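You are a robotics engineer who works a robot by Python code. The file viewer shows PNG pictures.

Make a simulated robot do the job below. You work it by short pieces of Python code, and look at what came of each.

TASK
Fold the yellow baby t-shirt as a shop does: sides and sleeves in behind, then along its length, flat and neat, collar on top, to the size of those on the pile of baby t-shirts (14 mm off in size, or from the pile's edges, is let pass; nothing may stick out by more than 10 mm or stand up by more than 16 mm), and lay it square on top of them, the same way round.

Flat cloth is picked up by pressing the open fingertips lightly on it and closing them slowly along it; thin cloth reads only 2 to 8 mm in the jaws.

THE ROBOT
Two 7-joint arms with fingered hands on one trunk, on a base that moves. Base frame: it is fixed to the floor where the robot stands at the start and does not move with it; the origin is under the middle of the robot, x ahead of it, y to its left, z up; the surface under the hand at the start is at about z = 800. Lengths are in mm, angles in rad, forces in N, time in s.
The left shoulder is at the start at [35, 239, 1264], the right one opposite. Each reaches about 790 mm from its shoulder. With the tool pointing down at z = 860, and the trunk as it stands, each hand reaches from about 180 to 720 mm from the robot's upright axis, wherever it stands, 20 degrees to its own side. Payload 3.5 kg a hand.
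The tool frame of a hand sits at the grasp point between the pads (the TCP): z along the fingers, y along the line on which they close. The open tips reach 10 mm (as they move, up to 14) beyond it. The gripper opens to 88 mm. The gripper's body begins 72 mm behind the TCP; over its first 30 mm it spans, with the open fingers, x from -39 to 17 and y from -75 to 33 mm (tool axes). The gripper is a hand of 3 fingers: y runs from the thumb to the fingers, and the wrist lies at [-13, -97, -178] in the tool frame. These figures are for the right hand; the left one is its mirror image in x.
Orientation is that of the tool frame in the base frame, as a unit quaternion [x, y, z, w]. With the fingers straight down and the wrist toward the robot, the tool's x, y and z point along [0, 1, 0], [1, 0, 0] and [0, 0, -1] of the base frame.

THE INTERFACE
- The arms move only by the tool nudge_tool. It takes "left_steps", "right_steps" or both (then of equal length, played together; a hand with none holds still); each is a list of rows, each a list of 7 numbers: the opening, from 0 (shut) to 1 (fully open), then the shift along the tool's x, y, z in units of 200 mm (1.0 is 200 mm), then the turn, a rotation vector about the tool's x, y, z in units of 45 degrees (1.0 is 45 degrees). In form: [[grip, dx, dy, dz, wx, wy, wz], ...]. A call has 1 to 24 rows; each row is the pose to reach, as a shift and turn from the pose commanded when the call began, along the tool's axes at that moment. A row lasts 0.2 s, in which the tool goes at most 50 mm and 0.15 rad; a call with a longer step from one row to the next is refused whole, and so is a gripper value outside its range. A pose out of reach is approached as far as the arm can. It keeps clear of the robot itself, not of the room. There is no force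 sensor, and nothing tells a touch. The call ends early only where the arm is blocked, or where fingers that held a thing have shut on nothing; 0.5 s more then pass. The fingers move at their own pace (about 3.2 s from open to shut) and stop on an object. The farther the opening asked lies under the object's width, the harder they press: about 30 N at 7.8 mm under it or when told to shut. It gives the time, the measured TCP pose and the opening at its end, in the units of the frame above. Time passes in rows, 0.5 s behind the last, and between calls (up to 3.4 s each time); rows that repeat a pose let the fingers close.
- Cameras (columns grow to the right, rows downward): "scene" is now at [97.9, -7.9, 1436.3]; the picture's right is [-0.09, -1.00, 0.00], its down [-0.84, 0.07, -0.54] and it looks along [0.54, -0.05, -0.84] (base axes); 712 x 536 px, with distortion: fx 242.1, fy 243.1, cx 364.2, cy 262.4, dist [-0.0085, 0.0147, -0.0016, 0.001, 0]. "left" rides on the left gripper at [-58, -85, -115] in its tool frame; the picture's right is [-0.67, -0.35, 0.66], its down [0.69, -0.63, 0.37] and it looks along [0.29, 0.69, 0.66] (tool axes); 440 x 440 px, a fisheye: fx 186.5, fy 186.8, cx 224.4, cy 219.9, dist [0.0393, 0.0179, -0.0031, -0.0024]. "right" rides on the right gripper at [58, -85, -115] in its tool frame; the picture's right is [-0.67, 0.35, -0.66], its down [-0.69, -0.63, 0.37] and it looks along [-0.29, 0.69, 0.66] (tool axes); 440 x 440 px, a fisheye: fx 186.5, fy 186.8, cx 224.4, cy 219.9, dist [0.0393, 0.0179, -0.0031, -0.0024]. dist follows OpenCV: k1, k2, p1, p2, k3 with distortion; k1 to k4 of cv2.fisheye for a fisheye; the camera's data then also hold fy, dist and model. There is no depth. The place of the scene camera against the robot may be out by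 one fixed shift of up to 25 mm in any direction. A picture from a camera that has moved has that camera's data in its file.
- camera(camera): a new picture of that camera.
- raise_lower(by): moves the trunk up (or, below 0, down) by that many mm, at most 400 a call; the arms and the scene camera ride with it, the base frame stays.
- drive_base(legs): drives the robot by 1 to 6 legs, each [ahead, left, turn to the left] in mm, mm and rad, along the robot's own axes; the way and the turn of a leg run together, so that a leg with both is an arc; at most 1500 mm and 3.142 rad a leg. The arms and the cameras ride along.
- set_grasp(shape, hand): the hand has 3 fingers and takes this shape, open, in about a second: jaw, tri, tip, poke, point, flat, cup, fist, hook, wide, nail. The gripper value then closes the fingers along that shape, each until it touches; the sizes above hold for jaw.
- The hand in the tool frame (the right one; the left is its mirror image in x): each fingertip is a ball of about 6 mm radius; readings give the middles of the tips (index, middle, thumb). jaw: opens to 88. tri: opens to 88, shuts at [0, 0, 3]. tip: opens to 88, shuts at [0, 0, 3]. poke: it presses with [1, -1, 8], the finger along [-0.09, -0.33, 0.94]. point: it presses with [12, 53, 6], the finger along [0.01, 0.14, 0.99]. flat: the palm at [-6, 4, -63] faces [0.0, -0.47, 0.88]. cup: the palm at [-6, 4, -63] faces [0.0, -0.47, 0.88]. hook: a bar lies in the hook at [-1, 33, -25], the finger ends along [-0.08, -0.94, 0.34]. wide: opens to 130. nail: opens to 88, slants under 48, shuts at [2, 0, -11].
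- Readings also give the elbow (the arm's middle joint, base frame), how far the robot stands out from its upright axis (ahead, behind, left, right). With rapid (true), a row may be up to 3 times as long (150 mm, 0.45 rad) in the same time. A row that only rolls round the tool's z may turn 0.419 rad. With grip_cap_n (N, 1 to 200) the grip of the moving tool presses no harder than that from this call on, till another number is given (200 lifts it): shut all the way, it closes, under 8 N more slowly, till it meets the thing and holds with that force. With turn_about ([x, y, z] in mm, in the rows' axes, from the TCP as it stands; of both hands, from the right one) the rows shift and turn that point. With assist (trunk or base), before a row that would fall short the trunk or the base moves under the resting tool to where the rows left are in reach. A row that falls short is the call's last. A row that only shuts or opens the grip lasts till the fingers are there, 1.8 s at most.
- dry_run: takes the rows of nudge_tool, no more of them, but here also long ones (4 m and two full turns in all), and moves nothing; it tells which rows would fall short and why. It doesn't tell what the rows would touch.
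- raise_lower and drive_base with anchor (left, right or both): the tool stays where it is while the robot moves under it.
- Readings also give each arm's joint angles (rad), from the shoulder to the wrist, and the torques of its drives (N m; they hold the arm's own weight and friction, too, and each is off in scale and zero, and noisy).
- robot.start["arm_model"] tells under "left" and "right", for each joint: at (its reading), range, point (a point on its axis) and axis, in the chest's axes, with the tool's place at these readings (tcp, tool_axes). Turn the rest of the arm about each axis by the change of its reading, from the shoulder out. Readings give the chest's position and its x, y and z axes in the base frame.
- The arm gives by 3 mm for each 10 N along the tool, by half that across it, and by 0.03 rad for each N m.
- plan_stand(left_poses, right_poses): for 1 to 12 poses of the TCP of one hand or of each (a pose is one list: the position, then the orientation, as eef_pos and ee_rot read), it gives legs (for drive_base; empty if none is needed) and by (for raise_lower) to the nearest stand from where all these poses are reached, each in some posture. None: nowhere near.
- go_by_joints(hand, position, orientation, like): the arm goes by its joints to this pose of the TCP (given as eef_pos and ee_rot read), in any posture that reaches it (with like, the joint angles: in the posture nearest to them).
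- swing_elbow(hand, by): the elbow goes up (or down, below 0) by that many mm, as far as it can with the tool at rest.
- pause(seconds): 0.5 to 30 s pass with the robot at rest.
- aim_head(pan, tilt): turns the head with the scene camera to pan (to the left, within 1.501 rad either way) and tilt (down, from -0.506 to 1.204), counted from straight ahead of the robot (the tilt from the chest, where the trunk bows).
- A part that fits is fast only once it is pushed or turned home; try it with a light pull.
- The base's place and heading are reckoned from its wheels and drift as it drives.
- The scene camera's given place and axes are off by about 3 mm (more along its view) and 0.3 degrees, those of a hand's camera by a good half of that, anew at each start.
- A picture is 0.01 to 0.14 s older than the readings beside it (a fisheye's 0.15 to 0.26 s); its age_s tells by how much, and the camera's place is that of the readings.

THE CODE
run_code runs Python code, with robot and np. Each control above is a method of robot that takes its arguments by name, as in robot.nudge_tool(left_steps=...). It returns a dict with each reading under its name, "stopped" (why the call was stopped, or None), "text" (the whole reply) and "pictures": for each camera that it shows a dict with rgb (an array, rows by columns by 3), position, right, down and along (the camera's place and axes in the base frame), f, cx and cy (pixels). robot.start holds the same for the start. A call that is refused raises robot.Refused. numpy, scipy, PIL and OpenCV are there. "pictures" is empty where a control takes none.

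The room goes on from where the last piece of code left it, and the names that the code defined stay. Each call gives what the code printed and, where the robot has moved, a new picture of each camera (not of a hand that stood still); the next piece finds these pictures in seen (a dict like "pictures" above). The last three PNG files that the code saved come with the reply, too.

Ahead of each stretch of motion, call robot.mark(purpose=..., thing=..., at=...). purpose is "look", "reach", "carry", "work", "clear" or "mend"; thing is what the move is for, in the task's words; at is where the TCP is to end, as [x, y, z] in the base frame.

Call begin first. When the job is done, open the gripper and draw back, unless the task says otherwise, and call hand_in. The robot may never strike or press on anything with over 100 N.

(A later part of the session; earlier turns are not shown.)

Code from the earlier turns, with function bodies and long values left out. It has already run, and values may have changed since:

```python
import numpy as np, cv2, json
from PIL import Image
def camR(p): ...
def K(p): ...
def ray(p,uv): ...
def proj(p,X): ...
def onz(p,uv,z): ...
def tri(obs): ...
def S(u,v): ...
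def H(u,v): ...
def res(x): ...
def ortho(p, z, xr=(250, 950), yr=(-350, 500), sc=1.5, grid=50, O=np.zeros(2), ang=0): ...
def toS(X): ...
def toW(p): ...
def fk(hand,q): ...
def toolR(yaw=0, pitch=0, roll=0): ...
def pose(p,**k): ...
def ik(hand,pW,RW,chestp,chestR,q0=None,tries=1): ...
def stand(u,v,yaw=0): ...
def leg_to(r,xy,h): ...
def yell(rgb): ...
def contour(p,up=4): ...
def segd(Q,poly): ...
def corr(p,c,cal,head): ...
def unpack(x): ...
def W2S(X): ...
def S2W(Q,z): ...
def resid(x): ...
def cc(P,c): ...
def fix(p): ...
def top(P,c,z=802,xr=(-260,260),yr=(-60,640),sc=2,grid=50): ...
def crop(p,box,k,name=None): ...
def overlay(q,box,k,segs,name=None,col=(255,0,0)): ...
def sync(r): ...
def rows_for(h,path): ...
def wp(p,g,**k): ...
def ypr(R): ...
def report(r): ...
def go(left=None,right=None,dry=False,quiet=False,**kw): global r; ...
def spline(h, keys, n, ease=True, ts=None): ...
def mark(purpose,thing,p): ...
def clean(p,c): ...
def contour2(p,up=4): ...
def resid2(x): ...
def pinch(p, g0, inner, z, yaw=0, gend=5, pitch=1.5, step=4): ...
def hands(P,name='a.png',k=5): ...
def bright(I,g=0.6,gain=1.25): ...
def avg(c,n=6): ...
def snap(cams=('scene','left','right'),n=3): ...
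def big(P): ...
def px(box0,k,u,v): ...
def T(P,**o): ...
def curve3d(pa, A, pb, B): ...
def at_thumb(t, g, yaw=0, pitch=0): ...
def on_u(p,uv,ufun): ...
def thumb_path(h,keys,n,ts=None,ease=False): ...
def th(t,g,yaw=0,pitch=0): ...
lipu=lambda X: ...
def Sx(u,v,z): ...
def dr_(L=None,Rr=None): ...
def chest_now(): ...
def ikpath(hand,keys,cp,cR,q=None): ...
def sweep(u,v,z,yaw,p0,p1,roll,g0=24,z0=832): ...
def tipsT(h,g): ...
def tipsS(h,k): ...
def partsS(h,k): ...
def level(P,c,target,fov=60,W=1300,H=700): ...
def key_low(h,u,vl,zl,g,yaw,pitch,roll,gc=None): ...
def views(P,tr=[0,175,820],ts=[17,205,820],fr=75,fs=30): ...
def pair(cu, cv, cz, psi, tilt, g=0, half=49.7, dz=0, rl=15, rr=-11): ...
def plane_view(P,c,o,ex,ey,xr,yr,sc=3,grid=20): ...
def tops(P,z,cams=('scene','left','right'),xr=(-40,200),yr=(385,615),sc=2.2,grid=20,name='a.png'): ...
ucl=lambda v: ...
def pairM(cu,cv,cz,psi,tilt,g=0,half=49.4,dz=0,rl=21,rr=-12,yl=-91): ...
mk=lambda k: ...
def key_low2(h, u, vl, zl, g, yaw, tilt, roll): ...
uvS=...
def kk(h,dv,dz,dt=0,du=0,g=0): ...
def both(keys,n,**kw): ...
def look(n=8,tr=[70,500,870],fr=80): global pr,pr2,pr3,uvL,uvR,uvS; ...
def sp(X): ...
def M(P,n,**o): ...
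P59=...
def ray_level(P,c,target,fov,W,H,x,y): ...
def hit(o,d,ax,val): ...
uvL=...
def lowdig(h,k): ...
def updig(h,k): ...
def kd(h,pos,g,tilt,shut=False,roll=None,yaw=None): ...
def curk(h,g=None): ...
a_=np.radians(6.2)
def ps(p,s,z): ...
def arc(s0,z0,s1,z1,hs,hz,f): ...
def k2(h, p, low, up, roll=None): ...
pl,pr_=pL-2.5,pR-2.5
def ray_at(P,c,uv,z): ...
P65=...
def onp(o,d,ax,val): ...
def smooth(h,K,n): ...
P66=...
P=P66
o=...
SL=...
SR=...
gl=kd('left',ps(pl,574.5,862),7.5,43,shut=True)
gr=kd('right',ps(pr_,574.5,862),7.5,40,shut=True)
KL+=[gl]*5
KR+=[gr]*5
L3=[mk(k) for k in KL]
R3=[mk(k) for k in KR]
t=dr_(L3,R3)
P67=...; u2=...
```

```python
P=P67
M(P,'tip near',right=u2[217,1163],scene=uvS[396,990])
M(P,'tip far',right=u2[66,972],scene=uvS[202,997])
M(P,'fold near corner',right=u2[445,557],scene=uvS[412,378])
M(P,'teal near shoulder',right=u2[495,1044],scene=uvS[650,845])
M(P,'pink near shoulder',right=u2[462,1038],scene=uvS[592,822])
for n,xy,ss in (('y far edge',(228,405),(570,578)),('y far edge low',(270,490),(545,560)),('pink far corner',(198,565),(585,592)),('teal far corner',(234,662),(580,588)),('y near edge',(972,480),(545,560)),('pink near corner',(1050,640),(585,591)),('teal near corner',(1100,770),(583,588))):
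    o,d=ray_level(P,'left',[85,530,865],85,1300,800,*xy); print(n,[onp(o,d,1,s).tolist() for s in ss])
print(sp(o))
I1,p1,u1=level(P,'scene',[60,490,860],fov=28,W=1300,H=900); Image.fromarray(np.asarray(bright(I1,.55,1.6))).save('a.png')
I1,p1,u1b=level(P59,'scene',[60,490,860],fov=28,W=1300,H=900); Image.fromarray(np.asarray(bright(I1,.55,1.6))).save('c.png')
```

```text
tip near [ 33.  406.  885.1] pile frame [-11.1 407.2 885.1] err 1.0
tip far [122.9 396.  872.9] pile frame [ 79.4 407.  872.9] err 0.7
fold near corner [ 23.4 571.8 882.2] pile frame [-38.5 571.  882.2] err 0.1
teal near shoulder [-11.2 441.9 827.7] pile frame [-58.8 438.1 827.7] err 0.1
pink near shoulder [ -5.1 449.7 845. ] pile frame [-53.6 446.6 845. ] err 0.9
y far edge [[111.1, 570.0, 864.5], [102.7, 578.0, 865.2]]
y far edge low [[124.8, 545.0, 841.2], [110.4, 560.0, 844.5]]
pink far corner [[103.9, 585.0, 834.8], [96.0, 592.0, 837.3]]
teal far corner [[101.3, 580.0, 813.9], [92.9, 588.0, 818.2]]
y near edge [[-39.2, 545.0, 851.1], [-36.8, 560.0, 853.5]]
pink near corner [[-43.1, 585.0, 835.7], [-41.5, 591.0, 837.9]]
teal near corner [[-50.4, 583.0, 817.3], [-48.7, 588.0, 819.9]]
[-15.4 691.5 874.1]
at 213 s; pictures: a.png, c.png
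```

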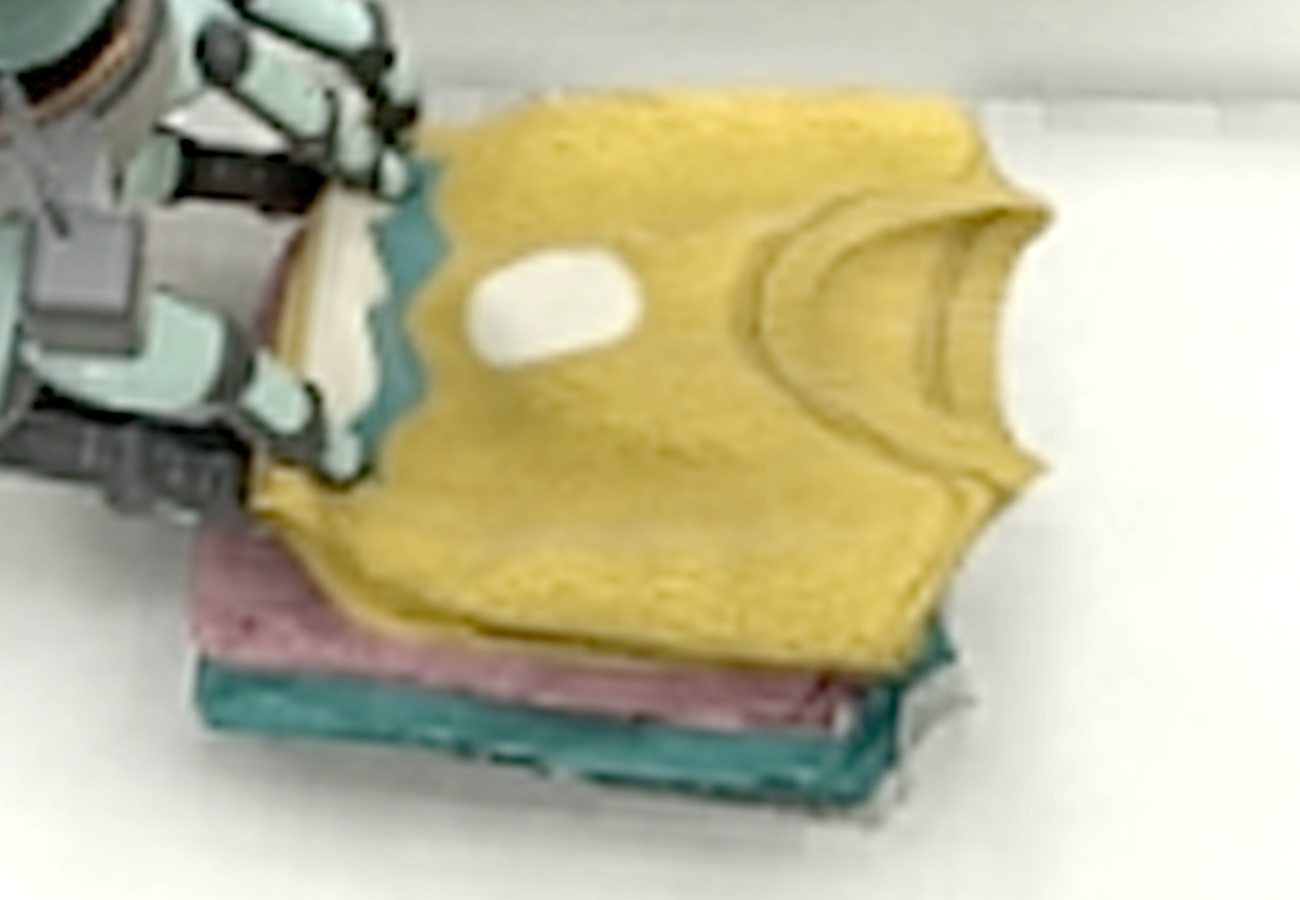

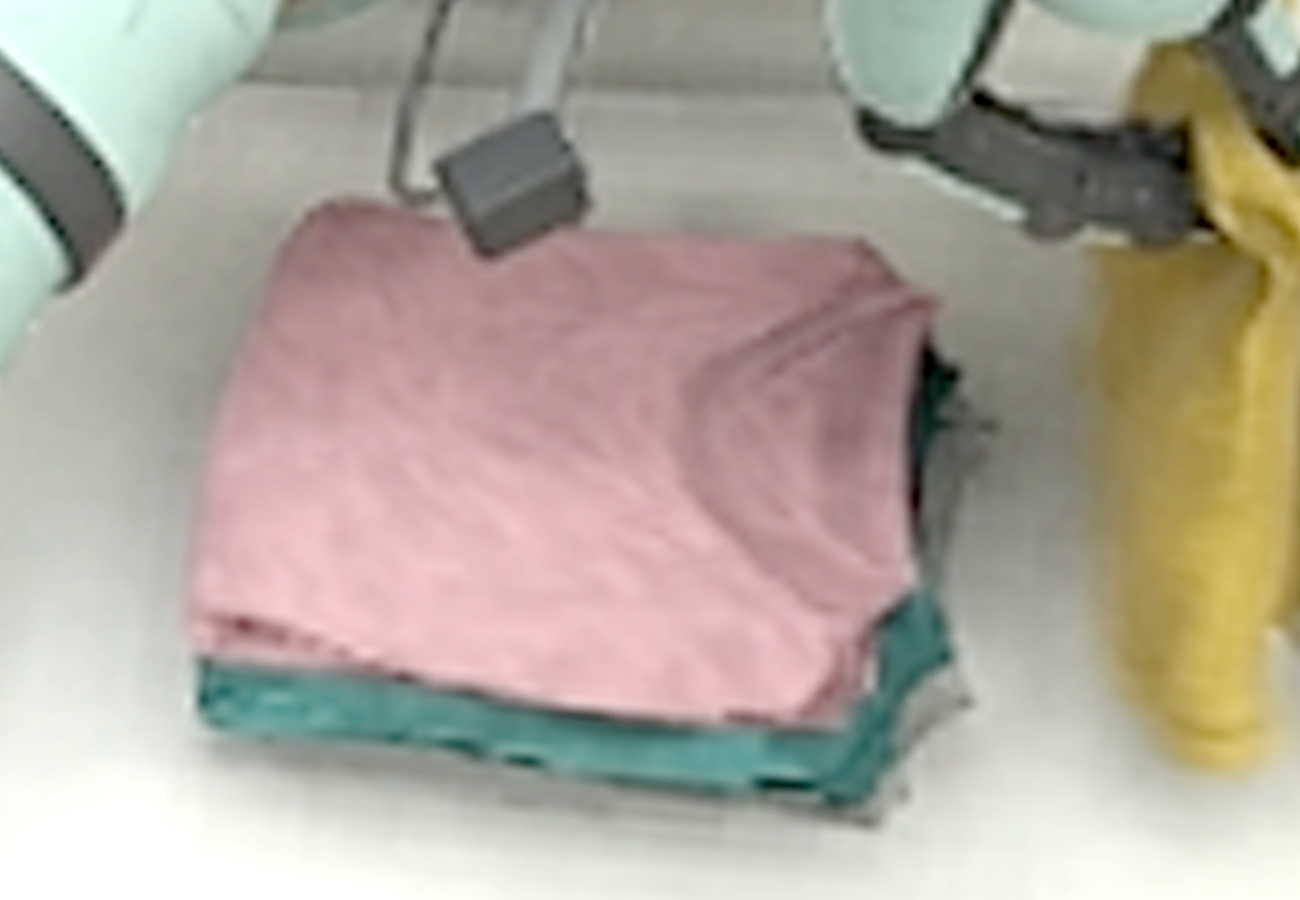

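```python
pl2,pr2_=pl-6,pr_-6
KL=[kd('left',ps(pl-6*f,574.5+13*f,862+dz),7.5,43+f,shut=True,yaw=-95.6-f) for f,dz in ((.12,2),(.35,4),(.62,5),(.86,5),(1,4))]
KR=[kd('right',ps(pr_-6*f,574.5+15*f,862+dz),7.5,40+f,shut=True,yaw=84.5-f) for f,dz in ((.12,2),(.35,4),(.62,5),(.86,5),(1,4))]
for a,b in zip(KL,KR): print(np.round(a,1),np.round(b,1))
L3=[mk(k) for k in KL]; R3=[mk(k) for k in KR]
t=dr_(L3,R3); print(t)
if t.startswith('every row'):
    mark('carry','yellow baby t-shirt (square on the pile)',KR[-1][:3])
    go(L3,R3,grip_cap_n=12)
    P68=look()
    I2,p2,u2=level(P68,'right',[40,545,860],fov=90,W=1300,H=800); Image.fromarray(np.asarray(bright(I2,.55,1.6))).save('b.png')
    I1,p1,u1=level(P68,'scene',[60,490,860],fov=28,W=1300,H=900); Image.fromarray(np.asarray(bright(I1,.55,1.6))).save('c.png')
```

```text
[138.4 558.1 873.1   0.  -95.7  43.1  21. ] [ 40.6 570.1 872.6   0.   84.4 -40.1 -13. ]
[137.4 561.3 875.1   0.  -95.9  43.4  21. ] [ 39.6 573.7 874.6   0.   84.2 -40.4 -13. ]
[136.1 565.  876.1   0.  -96.2  43.6  21. ] [ 38.4 578.  875.6   0.   83.9 -40.6 -13. ]
[135.  568.3 876.1   0.  -96.5  43.9  21. ] [ 37.4 581.8 875.6   0.   83.6 -40.9 -13. ]
[134.3 570.2 875.1   0.  -96.6  44.   21. ] [ 36.8 584.  874.7   0.   83.5 -41.  -13. ]
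every row is in reach
["left joints allow a turn about the tool's z of: [0.873, -0.873]", "right joints allow a turn about the tool's z of: [0.524, -0.175]"]
t 214.5 stopped None chest z 1149.6
left S [134.7 571.8 875.9] cmd [134.3 570.2 875.1] ypr [-96.8  44.3  21. ] open 0.0 q [0.85, 0.37, -0.2, 0.94, 2.34, -1.45, -1.35]
    tips [[130.4, 567.2, 873.5], [145.3, 569.2, 877.9], [136.2, 579.4, 865.4]] tool [[-5.4, 1.9, 3.5], [10.3, 2.3, 3.4], [-0.2, -12.9, 2.2]] tq [13.6, 4.49, 3.94, 5.26, 0.68, 0.29, -0.03]
right S [ 36.7 584.4 874.6] cmd [ 36.8 584.  874.7] ypr [ 83.2 -41.1 -13.4] open 0.0 q [1.85, 0.02, -1.76, 0.9, 2.14, -1.44, 0.05]
    tips [[27.4, 583.3, 869.2], [47.0, 585.3, 869.6], [35.4, 572.2, 880.4]] tool [[10.1, 1.9, 3.2], [-9.3, 4.9, 4.6], [0.7, -13.0, 3.6]] tq [14.51, 5.3, 3.18, -1.34, -0.1, -0.01, -0.02]
at 215 s; pictures: scene, right, left, d.png, b.png, c.png
```

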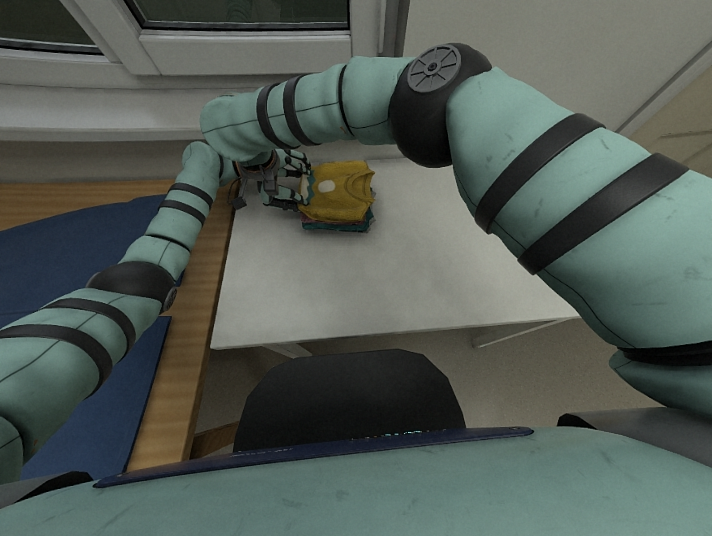

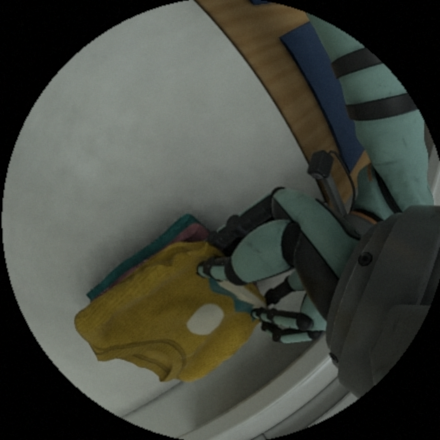

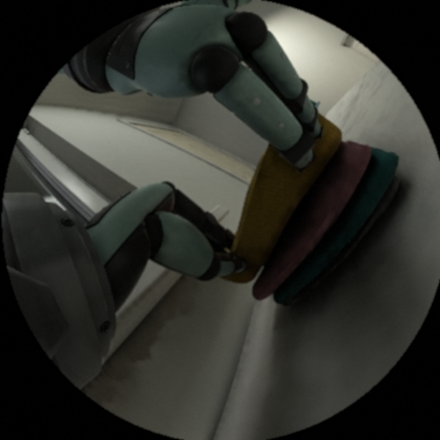

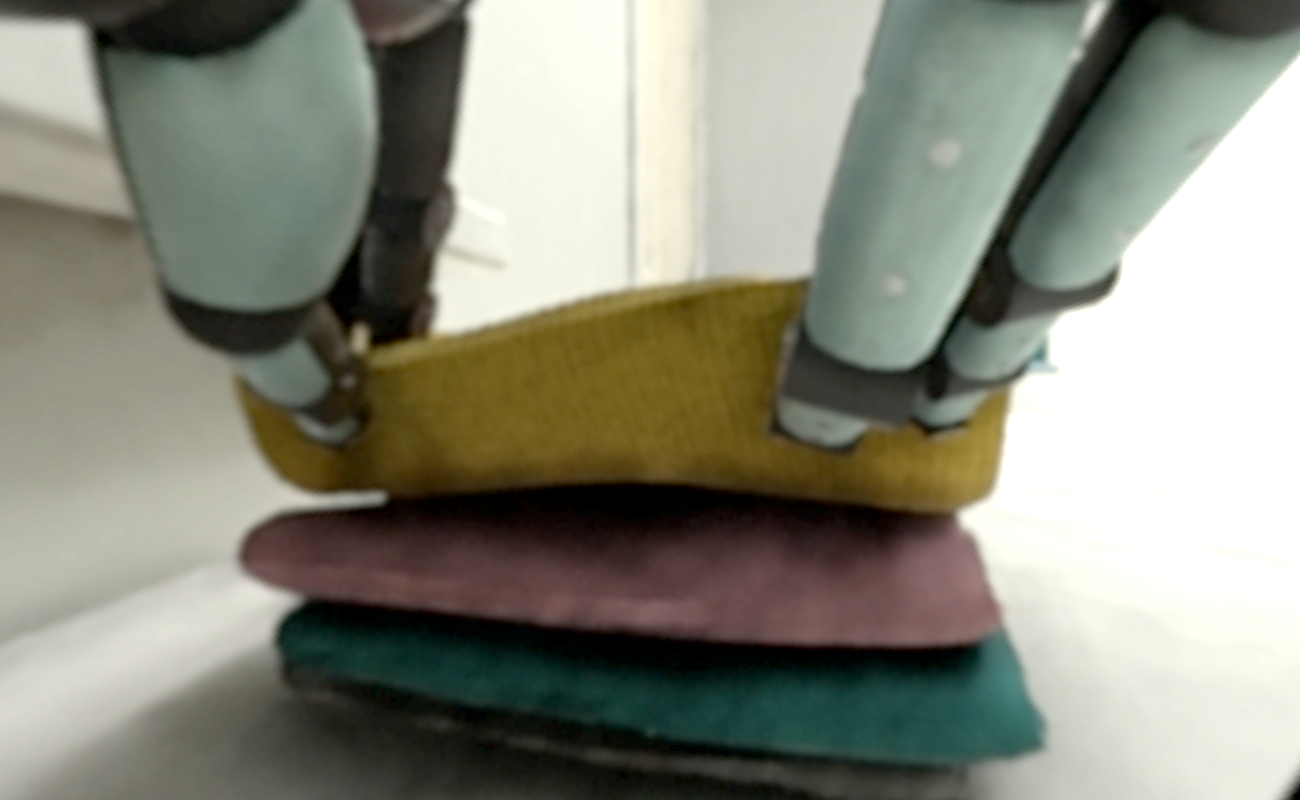

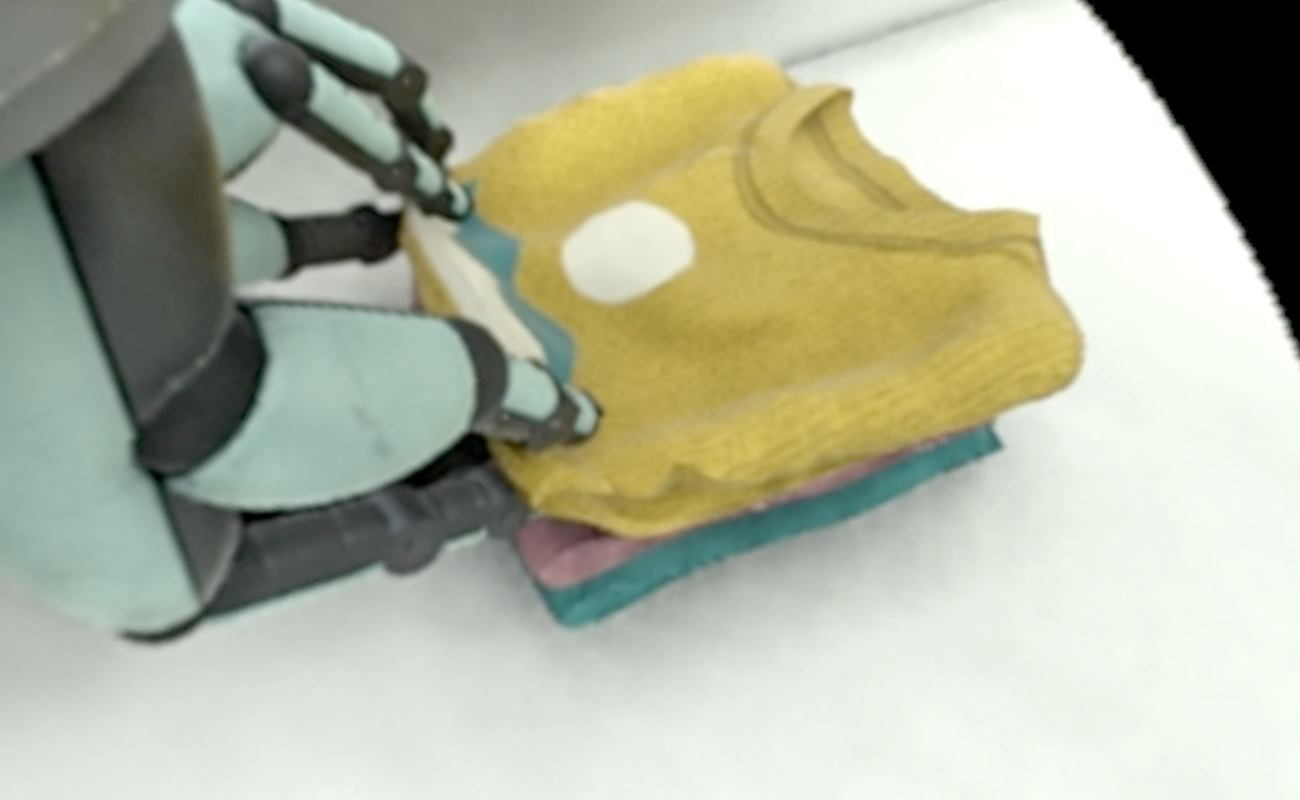

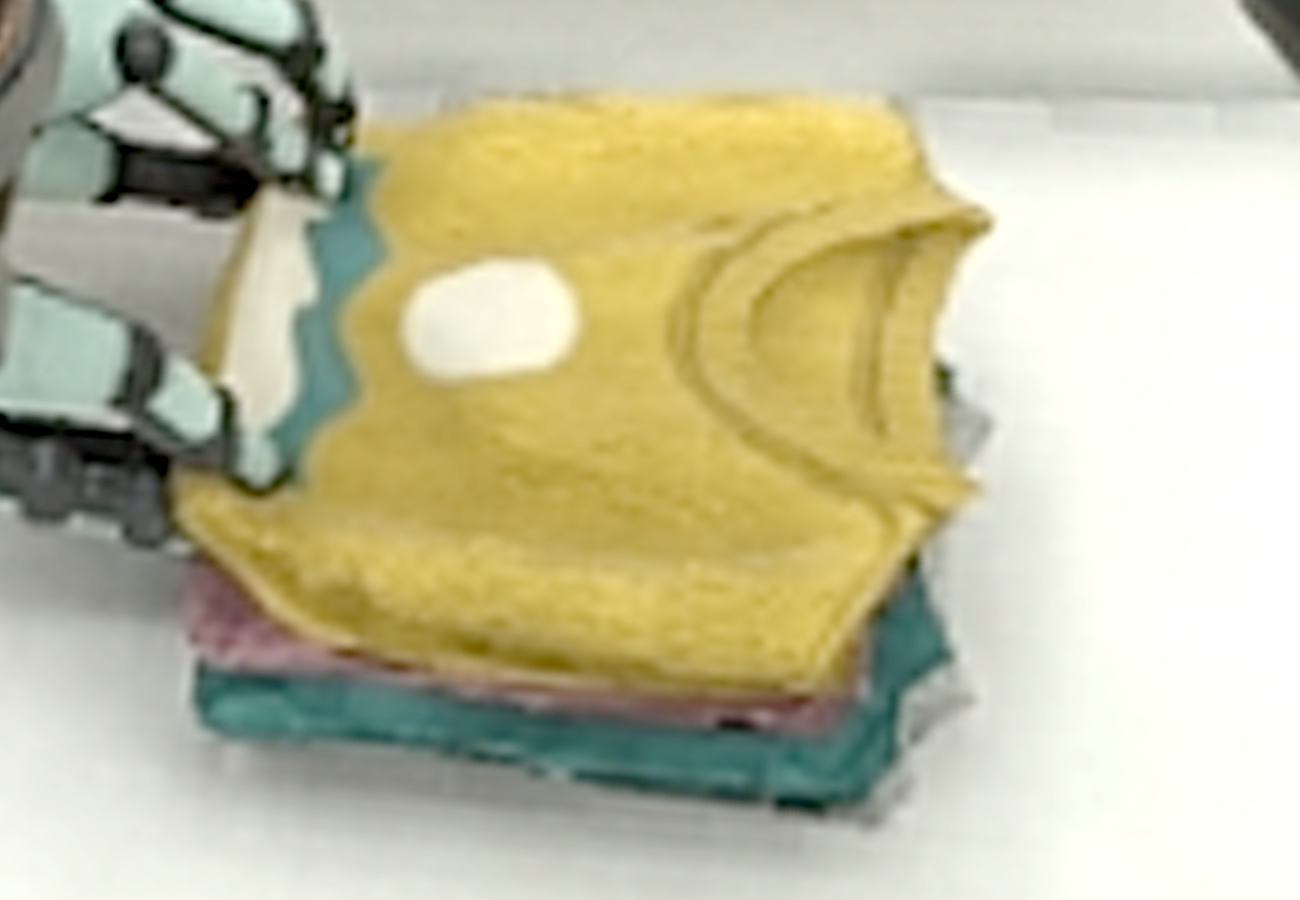

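```python
P=P68
M(P,'tip near',right=u2[215,1038],scene=u1[487,980])
M(P,'tip far',right=u2[93,852],scene=u1[222,992])
M(P,'shoulder near',right=u2[360,1080],scene=u1[685,815])
M(P,'fold near corner',right=u2[500,527],scene=u1[510,175])
for n,xy,ss in (('y far edge',(235,385),(582,590)),('y far edge low',(295,485),(560,575)),('pink far corner',(240,555),(585,592)),('y near edge',(1000,480),(560,575)),('pink near corner',(1002,620),(585,591))):
    o,d=ray_level(P,'left',[85,530,865],85,1300,800,*xy); print(n,[onp(o,d,1,s).tolist() for s in ss])
```

```text
tip near [ 28.8 420.7 882.2] pile frame [-16.8 421.4 882.2] err 1.6
tip far [120.1 410.7 871.6] pile frame [ 75.1 421.2 871.6] err 1.2
shoulder near [-16.4 455.  879.1] pile frame [-65.5 450.6 879.1] err 2.1
fold near corner [ 15.9 587.4 887.2] pile frame [-47.6 585.7 887.2] err 1.8
y far edge [[108.2, 582.0, 869.7], [100.0, 590.0, 870.1]]
y far edge low [[113.2, 560.0, 843.6], [99.6, 575.0, 846.9]]
pink far corner [[105.4, 585.0, 833.2], [98.2, 592.0, 835.7]]
y near edge [[-48.4, 560.0, 852.4], [-45.4, 575.0, 854.8]]
pink near corner [[-44.4, 585.0, 833.9], [-43.2, 591.0, 835.9]]
at 215 s; pictures: none, as the robot has not moved
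```

```python
seq=[(14,.5,-1,44,41),(19,2,-3,43,40),(24,6,-5,42,38),(29,12,-6.5,40,36),(34,18,-7,37,33),(39,24,-7,34,30),(42,28,-6,31,27)]
KL=[kd('left',ps(pl2,587.5+dv,866+dz),g,a,yaw=-96.4) for g,dv,dz,a,b in seq]
KR=[kd('right',ps(pr2_,589.5+dv,866+dz),g,b,yaw=83.7) for g,dv,dz,a,b in seq]
KL.append(kd('left',ps(pl2,619,866),46,28,yaw=-96.2)); KR.append(kd('right',ps(pr2_,620,866),46,24,yaw=83.8))
for a,b in zip(KL,KR): print(np.round(a,1),np.round(b,1),sp(updig('left',a)),sp(updig('right',b)))
L3=[mk(k) for k in KL]; R3=[mk(k) for k in KR]
t=dr_(L3,R3); print(t); print(partsS('left',KL[-1]),partsS('left',KL[4]))
if t.startswith('every row'):
    mark('clear','yellow baby t-shirt',KR[-1][:3])
    go(L3,R3,grip_cap_n=12)
    P69=look()
    I2,p2,u2=level(P69,'right',[40,545,860],fov=90,W=1300,H=800); Image.fromarray(np.asarray(bright(I2,.55,1.6))).save('b.png')
    I1,p1,u1=level(P69,'scene',[60,500,860],fov=28,W=1300,H=900); Image.fromarray(np.asarray(bright(I1,.55,1.6))).save('c.png')
```

```text
[134.1 568.4 876.4  14.  -96.4  44.   21. ] [ 36.6 582.  875.8  14.   83.7 -41.  -13. ] [ 75.2 568.4 883.2] [-26.  570.4 883.1]
[134.1 567.9 876.   19.  -96.4  43.   21. ] [ 36.5 581.4 875.3  19.   83.7 -40.  -13. ] [ 75.2 566.  884.3] [-26.  567.7 884. ]
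[134.3 569.8 875.4  24.  -96.4  42.   21. ] [ 36.7 583.  874.5  24.   83.7 -38.  -13. ] [ 75.1 565.9 885.2] [-26.  567.1 884.2]
[134.7 573.3 875.1  29.  -96.4  40.   21. ] [ 37.  586.5 874.   29.   83.7 -36.  -13. ] [ 75.1 567.2 885.9] [-26.  568.2 884.7]
[135.  576.5 875.3  34.  -96.4  37.   21. ] [ 37.4 589.7 874.1  34.   83.7 -33.  -13. ] [ 75.1 567.9 886.7] [-26.  568.8 885.1]
[135.3 579.6 875.8  39.  -96.4  34.   21. ] [ 37.7 592.7 874.4  39.   83.7 -30.  -13. ] [ 75.1 568.4 887.5] [-26.  569.1 885.6]
[135.5 581.5 876.4  42.  -96.4  31.   21. ] [ 37.9 594.6 875.   42.   83.7 -27.  -13. ] [ 75.1 568.3 887.7] [-26.  569.1 885.6]
[135.7 582.4 882.1  46.  -96.2  28.   21. ] [ 37.9 594.5 880.6  46.   83.8 -24.  -13. ] [ 75.2 566.9 893.1] [-25.9 566.7 890.6]
every row is in reach
{'cam': array([ 53., 708., 919.]), 'c1': array([105., 681., 901.]), 'c2': array([158., 685., 919.]), 'c3': array([ 94., 586., 952.]), 'wrist': array([102., 753., 987.])} {'cam': array([ 54., 706., 893.]), 'c1': array([104., 677., 879.]), 'c2': array([158., 683., 895.]), 'c3': array([ 95., 592., 944.]), 'wrist': array([104., 761., 953.])}
["left joints allow a turn about the tool's z of: [2.443, -1.396]", "right joints allow a turn about the tool's z of: [0.873, -0.698]"]
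t 216.6 stopped None chest z 1149.0
left S [136.1 583.1 882.2] cmd [135.7 582.4 882.1] ypr [-96.3  27.9  21. ] open 43.9 q [0.88, 0.5, -0.36, 1.14, 2.12, -1.34, -1.18]
    tips [[129.3, 555.9, 892.0], [143.5, 557.7, 896.0], [138.7, 607.7, 867.6]] tool [[-5.1, 29.2, 2.7], [9.7, 28.1, 3.0], [-0.6, -28.7, 1.2]] tq [12.92, 4.89, 5.29, 4.79, 0.68, 0.29, -0.04]
right S [ 38.1 594.4 880.6] cmd [ 37.9 594.5 880.6] ypr [ 83.7 -24.2 -12.8] open 44.2 q [1.83, 0.23, -1.71, 1.19, 1.97, -1.1, 0.06]
    tips [[36.4, 619.7, 865.0], [49.8, 619.5, 867.6], [35.1, 566.0, 889.8]] tool [[5.2, 29.1, 2.9], [-8.5, 29.2, 3.1], [0.6, -29.8, 3.3]] tq [14.74, 4.35, 4.04, -1.81, -0.03, -0.01, -0.07]
at 217 s; pictures: scene, right, left, d.png, b.png, c.png
```

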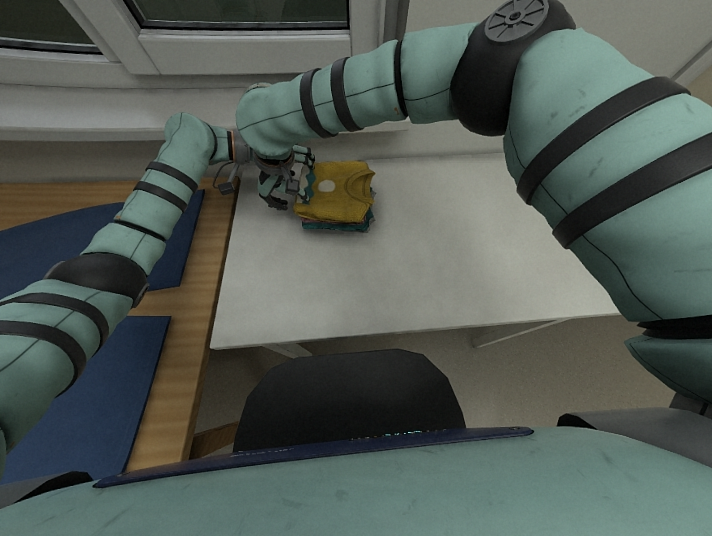

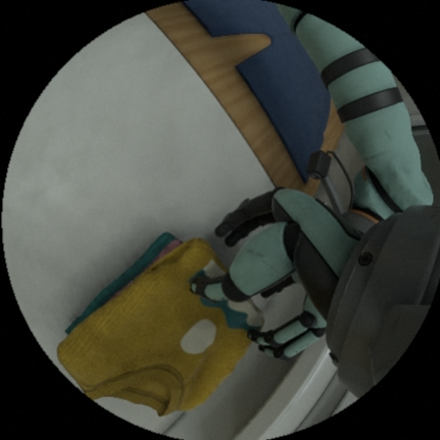

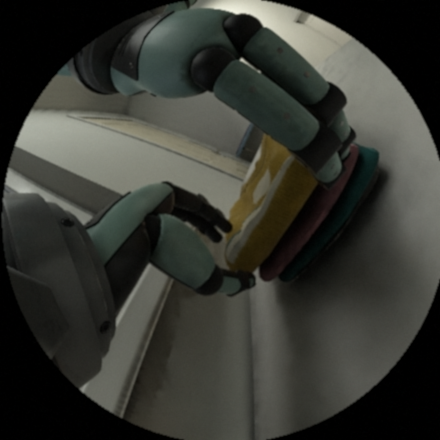

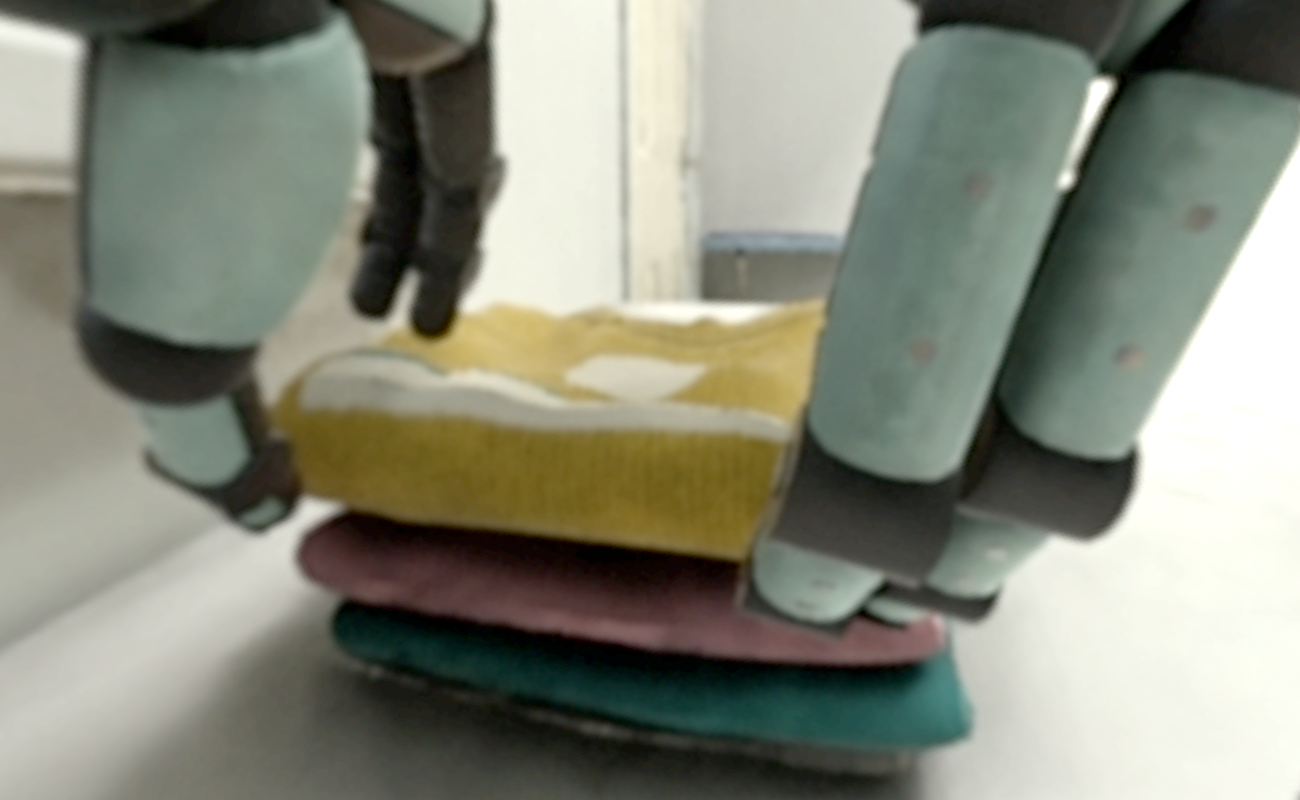

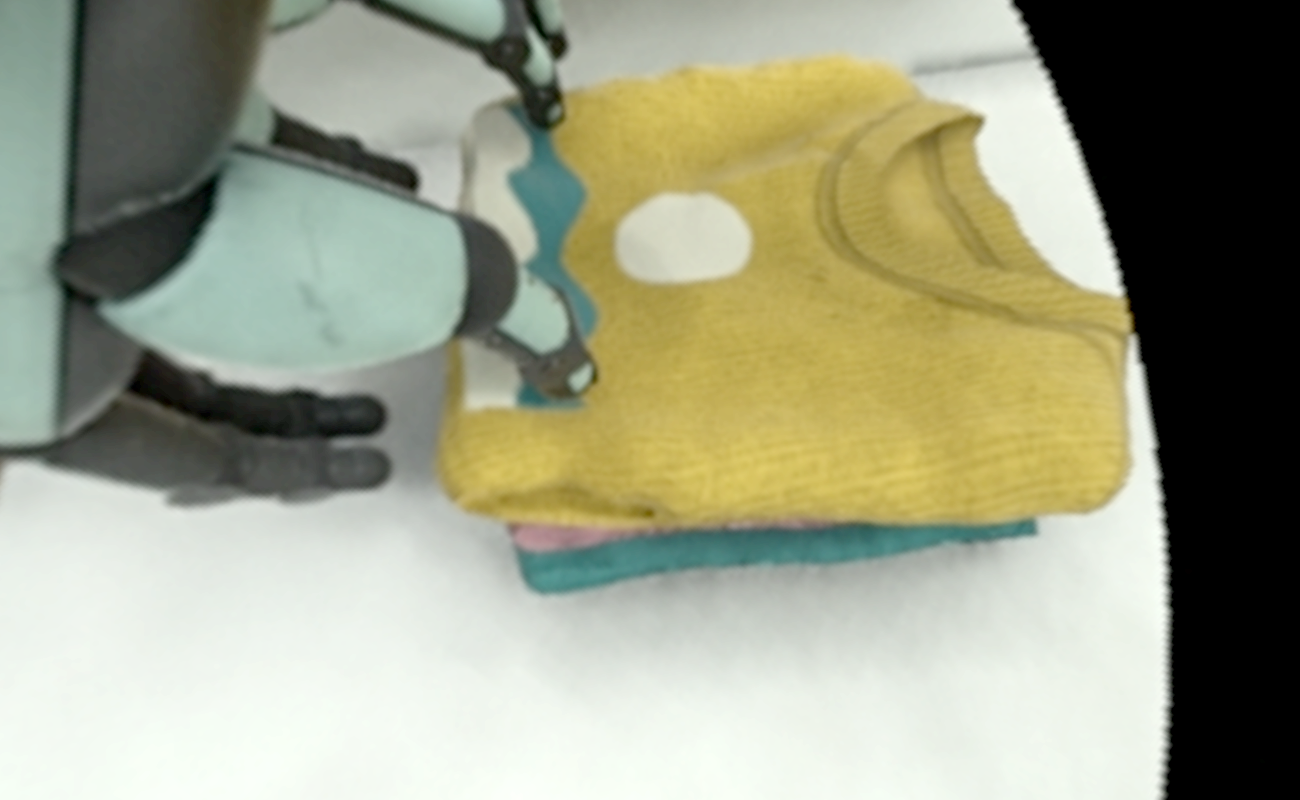

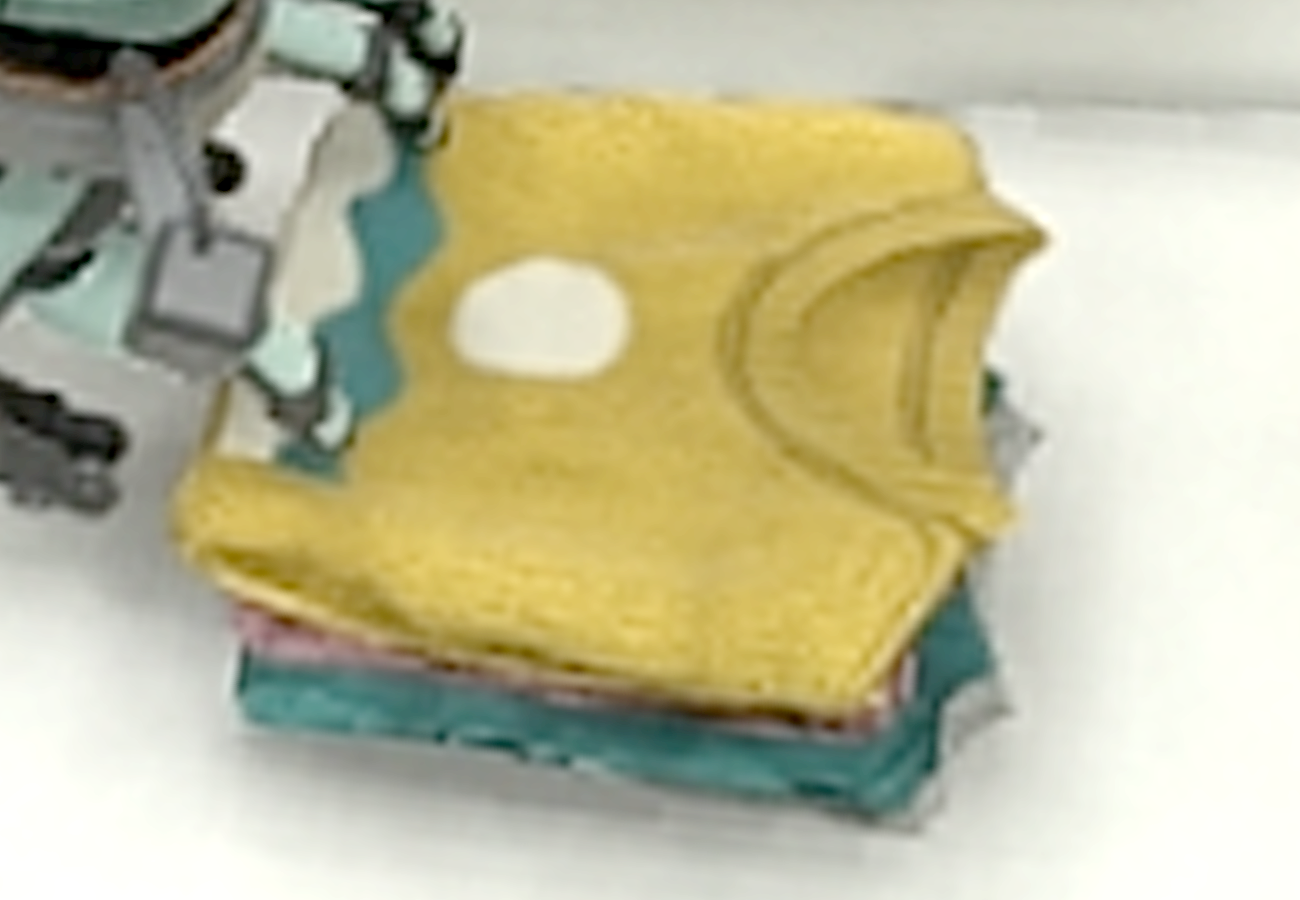

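```python
P=P69
M(P,'tip near',right=u2[300,1130],scene=u1[522,1022])
M(P,'tip far',right=u2[118,985],scene=u1[238,1050])
M(P,'shoulder near',right=u2[495,1110],scene=u1[700,852])
M(P,'fold near corner',right=u2[470,440],scene=u1[525,176])
M(P,'white near corner',right=u2[408,465],scene=u1[455,217])
M(P,'teal near tip',right=u2[406,587],scene=u1[484,347])
M(P,'white far corner',left=uvL[408,300],right=u2[130,468])
M(P,'circle +v end',left=uvL[401,640],right=u2[243,615],scene=u1[325,451])
M(P,'neck low',left=uvL[345,690],right=u2[200,817],scene=u1[330,723])
M(P,'teal notch',right=u2[178,510],scene=u1[207,349])
for n,xy,ss in (('y far edge',(275,415),(585,595)),('y apex mid',(560,490),(595,600,605)),('y bottom mid',(560,540),(590,597)),('far top',(370,348),(565,575,585)),('mid top',(620,402),(575,585)),('near shoulder top',(800,302),(440,460,480)),('far shoulder top',(505,305),(440,460,480)),('pink far corner',(297,555),(585,592)),('pink near corner',(945,635),(585,591))):
    o,d=ray_level(P,'left',[85,530,865],85,1300,800,*xy); print(n,[onp(o,d,1,s).tolist() for s in ss])
tops(P,868,cams=('scene','right'),xr=(-40,200),yr=(390,640),name='a.png')
```

```text
tip near [ 27.4 420.6 879. ] pile frame [-18.2 421.1 879. ] err 0.5
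tip far [116.2 409.4 873.2] pile frame [ 71.3 419.6 873.2] err 1.5
shoulder near [-18.2 455.9 875.8] pile frame [-67.4 451.3 875.8] err 0.4
fold near corner [ 31.6 601.1 861.8] pile frame [-33.5 601.  861.8] err 0.3
white near corner [ 33.5 589.7 883.4] pile frame [-30.4 589.8 883.4] err 0.6
teal near tip [ 30.2 562.5 879.1] pile frame [-30.7 562.5 879.1] err 0.1
white far corner [151.1 580.  873.2] pile frame [ 87.6 593.  873.2] err 1.5
circle +v end [ 86.1 545.3 870.7] pile frame [ 26.8 551.4 870.7] err 2.4
neck low [ 82.1 484.4 874.9] pile frame [ 29.3 490.4 874.9] err 3.8
teal notch [103.5 569.9 888.7] pile frame [ 41.3 577.7 888.7] err 1.3
y far edge [[103.0, 585.0, 869.2], [93.3, 595.0, 872.9]]
y apex mid [[29.2, 595.0, 863.0], [27.1, 600.0, 865.2], [25.0, 605.0, 867.5]]
y bottom mid [[31.7, 590.0, 849.6], [28.7, 597.0, 853.4]]
far top [[90.8, 565.0, 881.5], [83.3, 575.0, 883.9], [75.7, 585.0, 886.3]]
mid top [[23.3, 575.0, 875.5], [20.1, 585.0, 878.5]]
near shoulder top [[-5.2, 440.0, 879.5], [-6.3, 460.0, 882.3], [-7.4, 480.0, 885.0]]
far shoulder top [[116.7, 440.0, 873.8], [106.7, 460.0, 877.0], [96.6, 480.0, 880.1]]
pink far corner [[102.7, 585.0, 833.7], [95.9, 592.0, 838.2]]
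pink near corner [[-43.8, 585.0, 837.4], [-42.7, 591.0, 841.2]]
at 217 s; pictures: a.png
```

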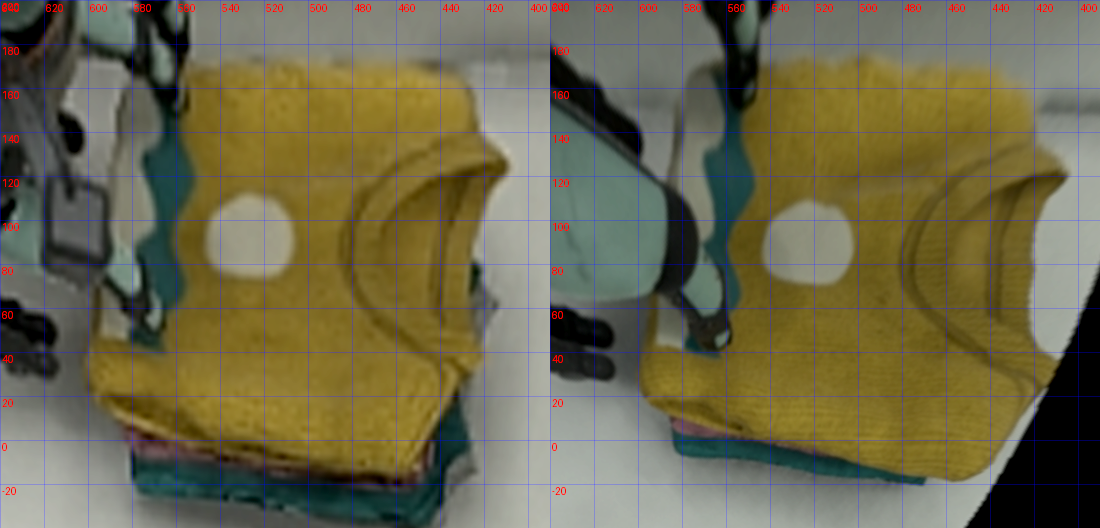

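```python
W=[]
for n in ('P53','P54','P56','P63','P66','P69'):
    Pp=globals()[n]
    I,_,_=level(Pp,'scene',[55,470,865],fov=22,W=520,H=700)
    I=np.asarray(bright(I,.7,1.3)).copy(); cv2.putText(I,n,(5,25),0,0.8,(255,0,0),2); W.append(I)
Image.fromarray(np.vstack([np.hstack(W[:3]),np.hstack(W[3:])])).save('a.png')
W=[]
for n in ('P53','P54','P56','P63','P66','P69'):
    Pp=globals()[n]
    I=np.asarray(bright(top(Pp,'right',z=864,xr=(-40,200),yr=(390,620),sc=2.2,grid=20),.7,1.3)).copy(); cv2.putText(I,n,(5,55),0,0.8,(255,0,0),2); W.append(I)
    print(n,sp(toS(fix(cc(Pp,'right'))['position'])))
Image.fromarray(np.vstack([np.hstack(W[:3]),np.hstack(W[3:])])).save('b.png')
```

```text
P53 [-106.5  587.8 1007.6]
P54 [-106.6  578.1 1010. ]
P56 [-112.8  425.5 1029.3]
P63 [-104.3  554.5 1004. ]
P66 [-104.7  559.7  997.4]
P69 [-111.   558.8 1007.4]
at 217 s; pictures: a.png, b.png
```

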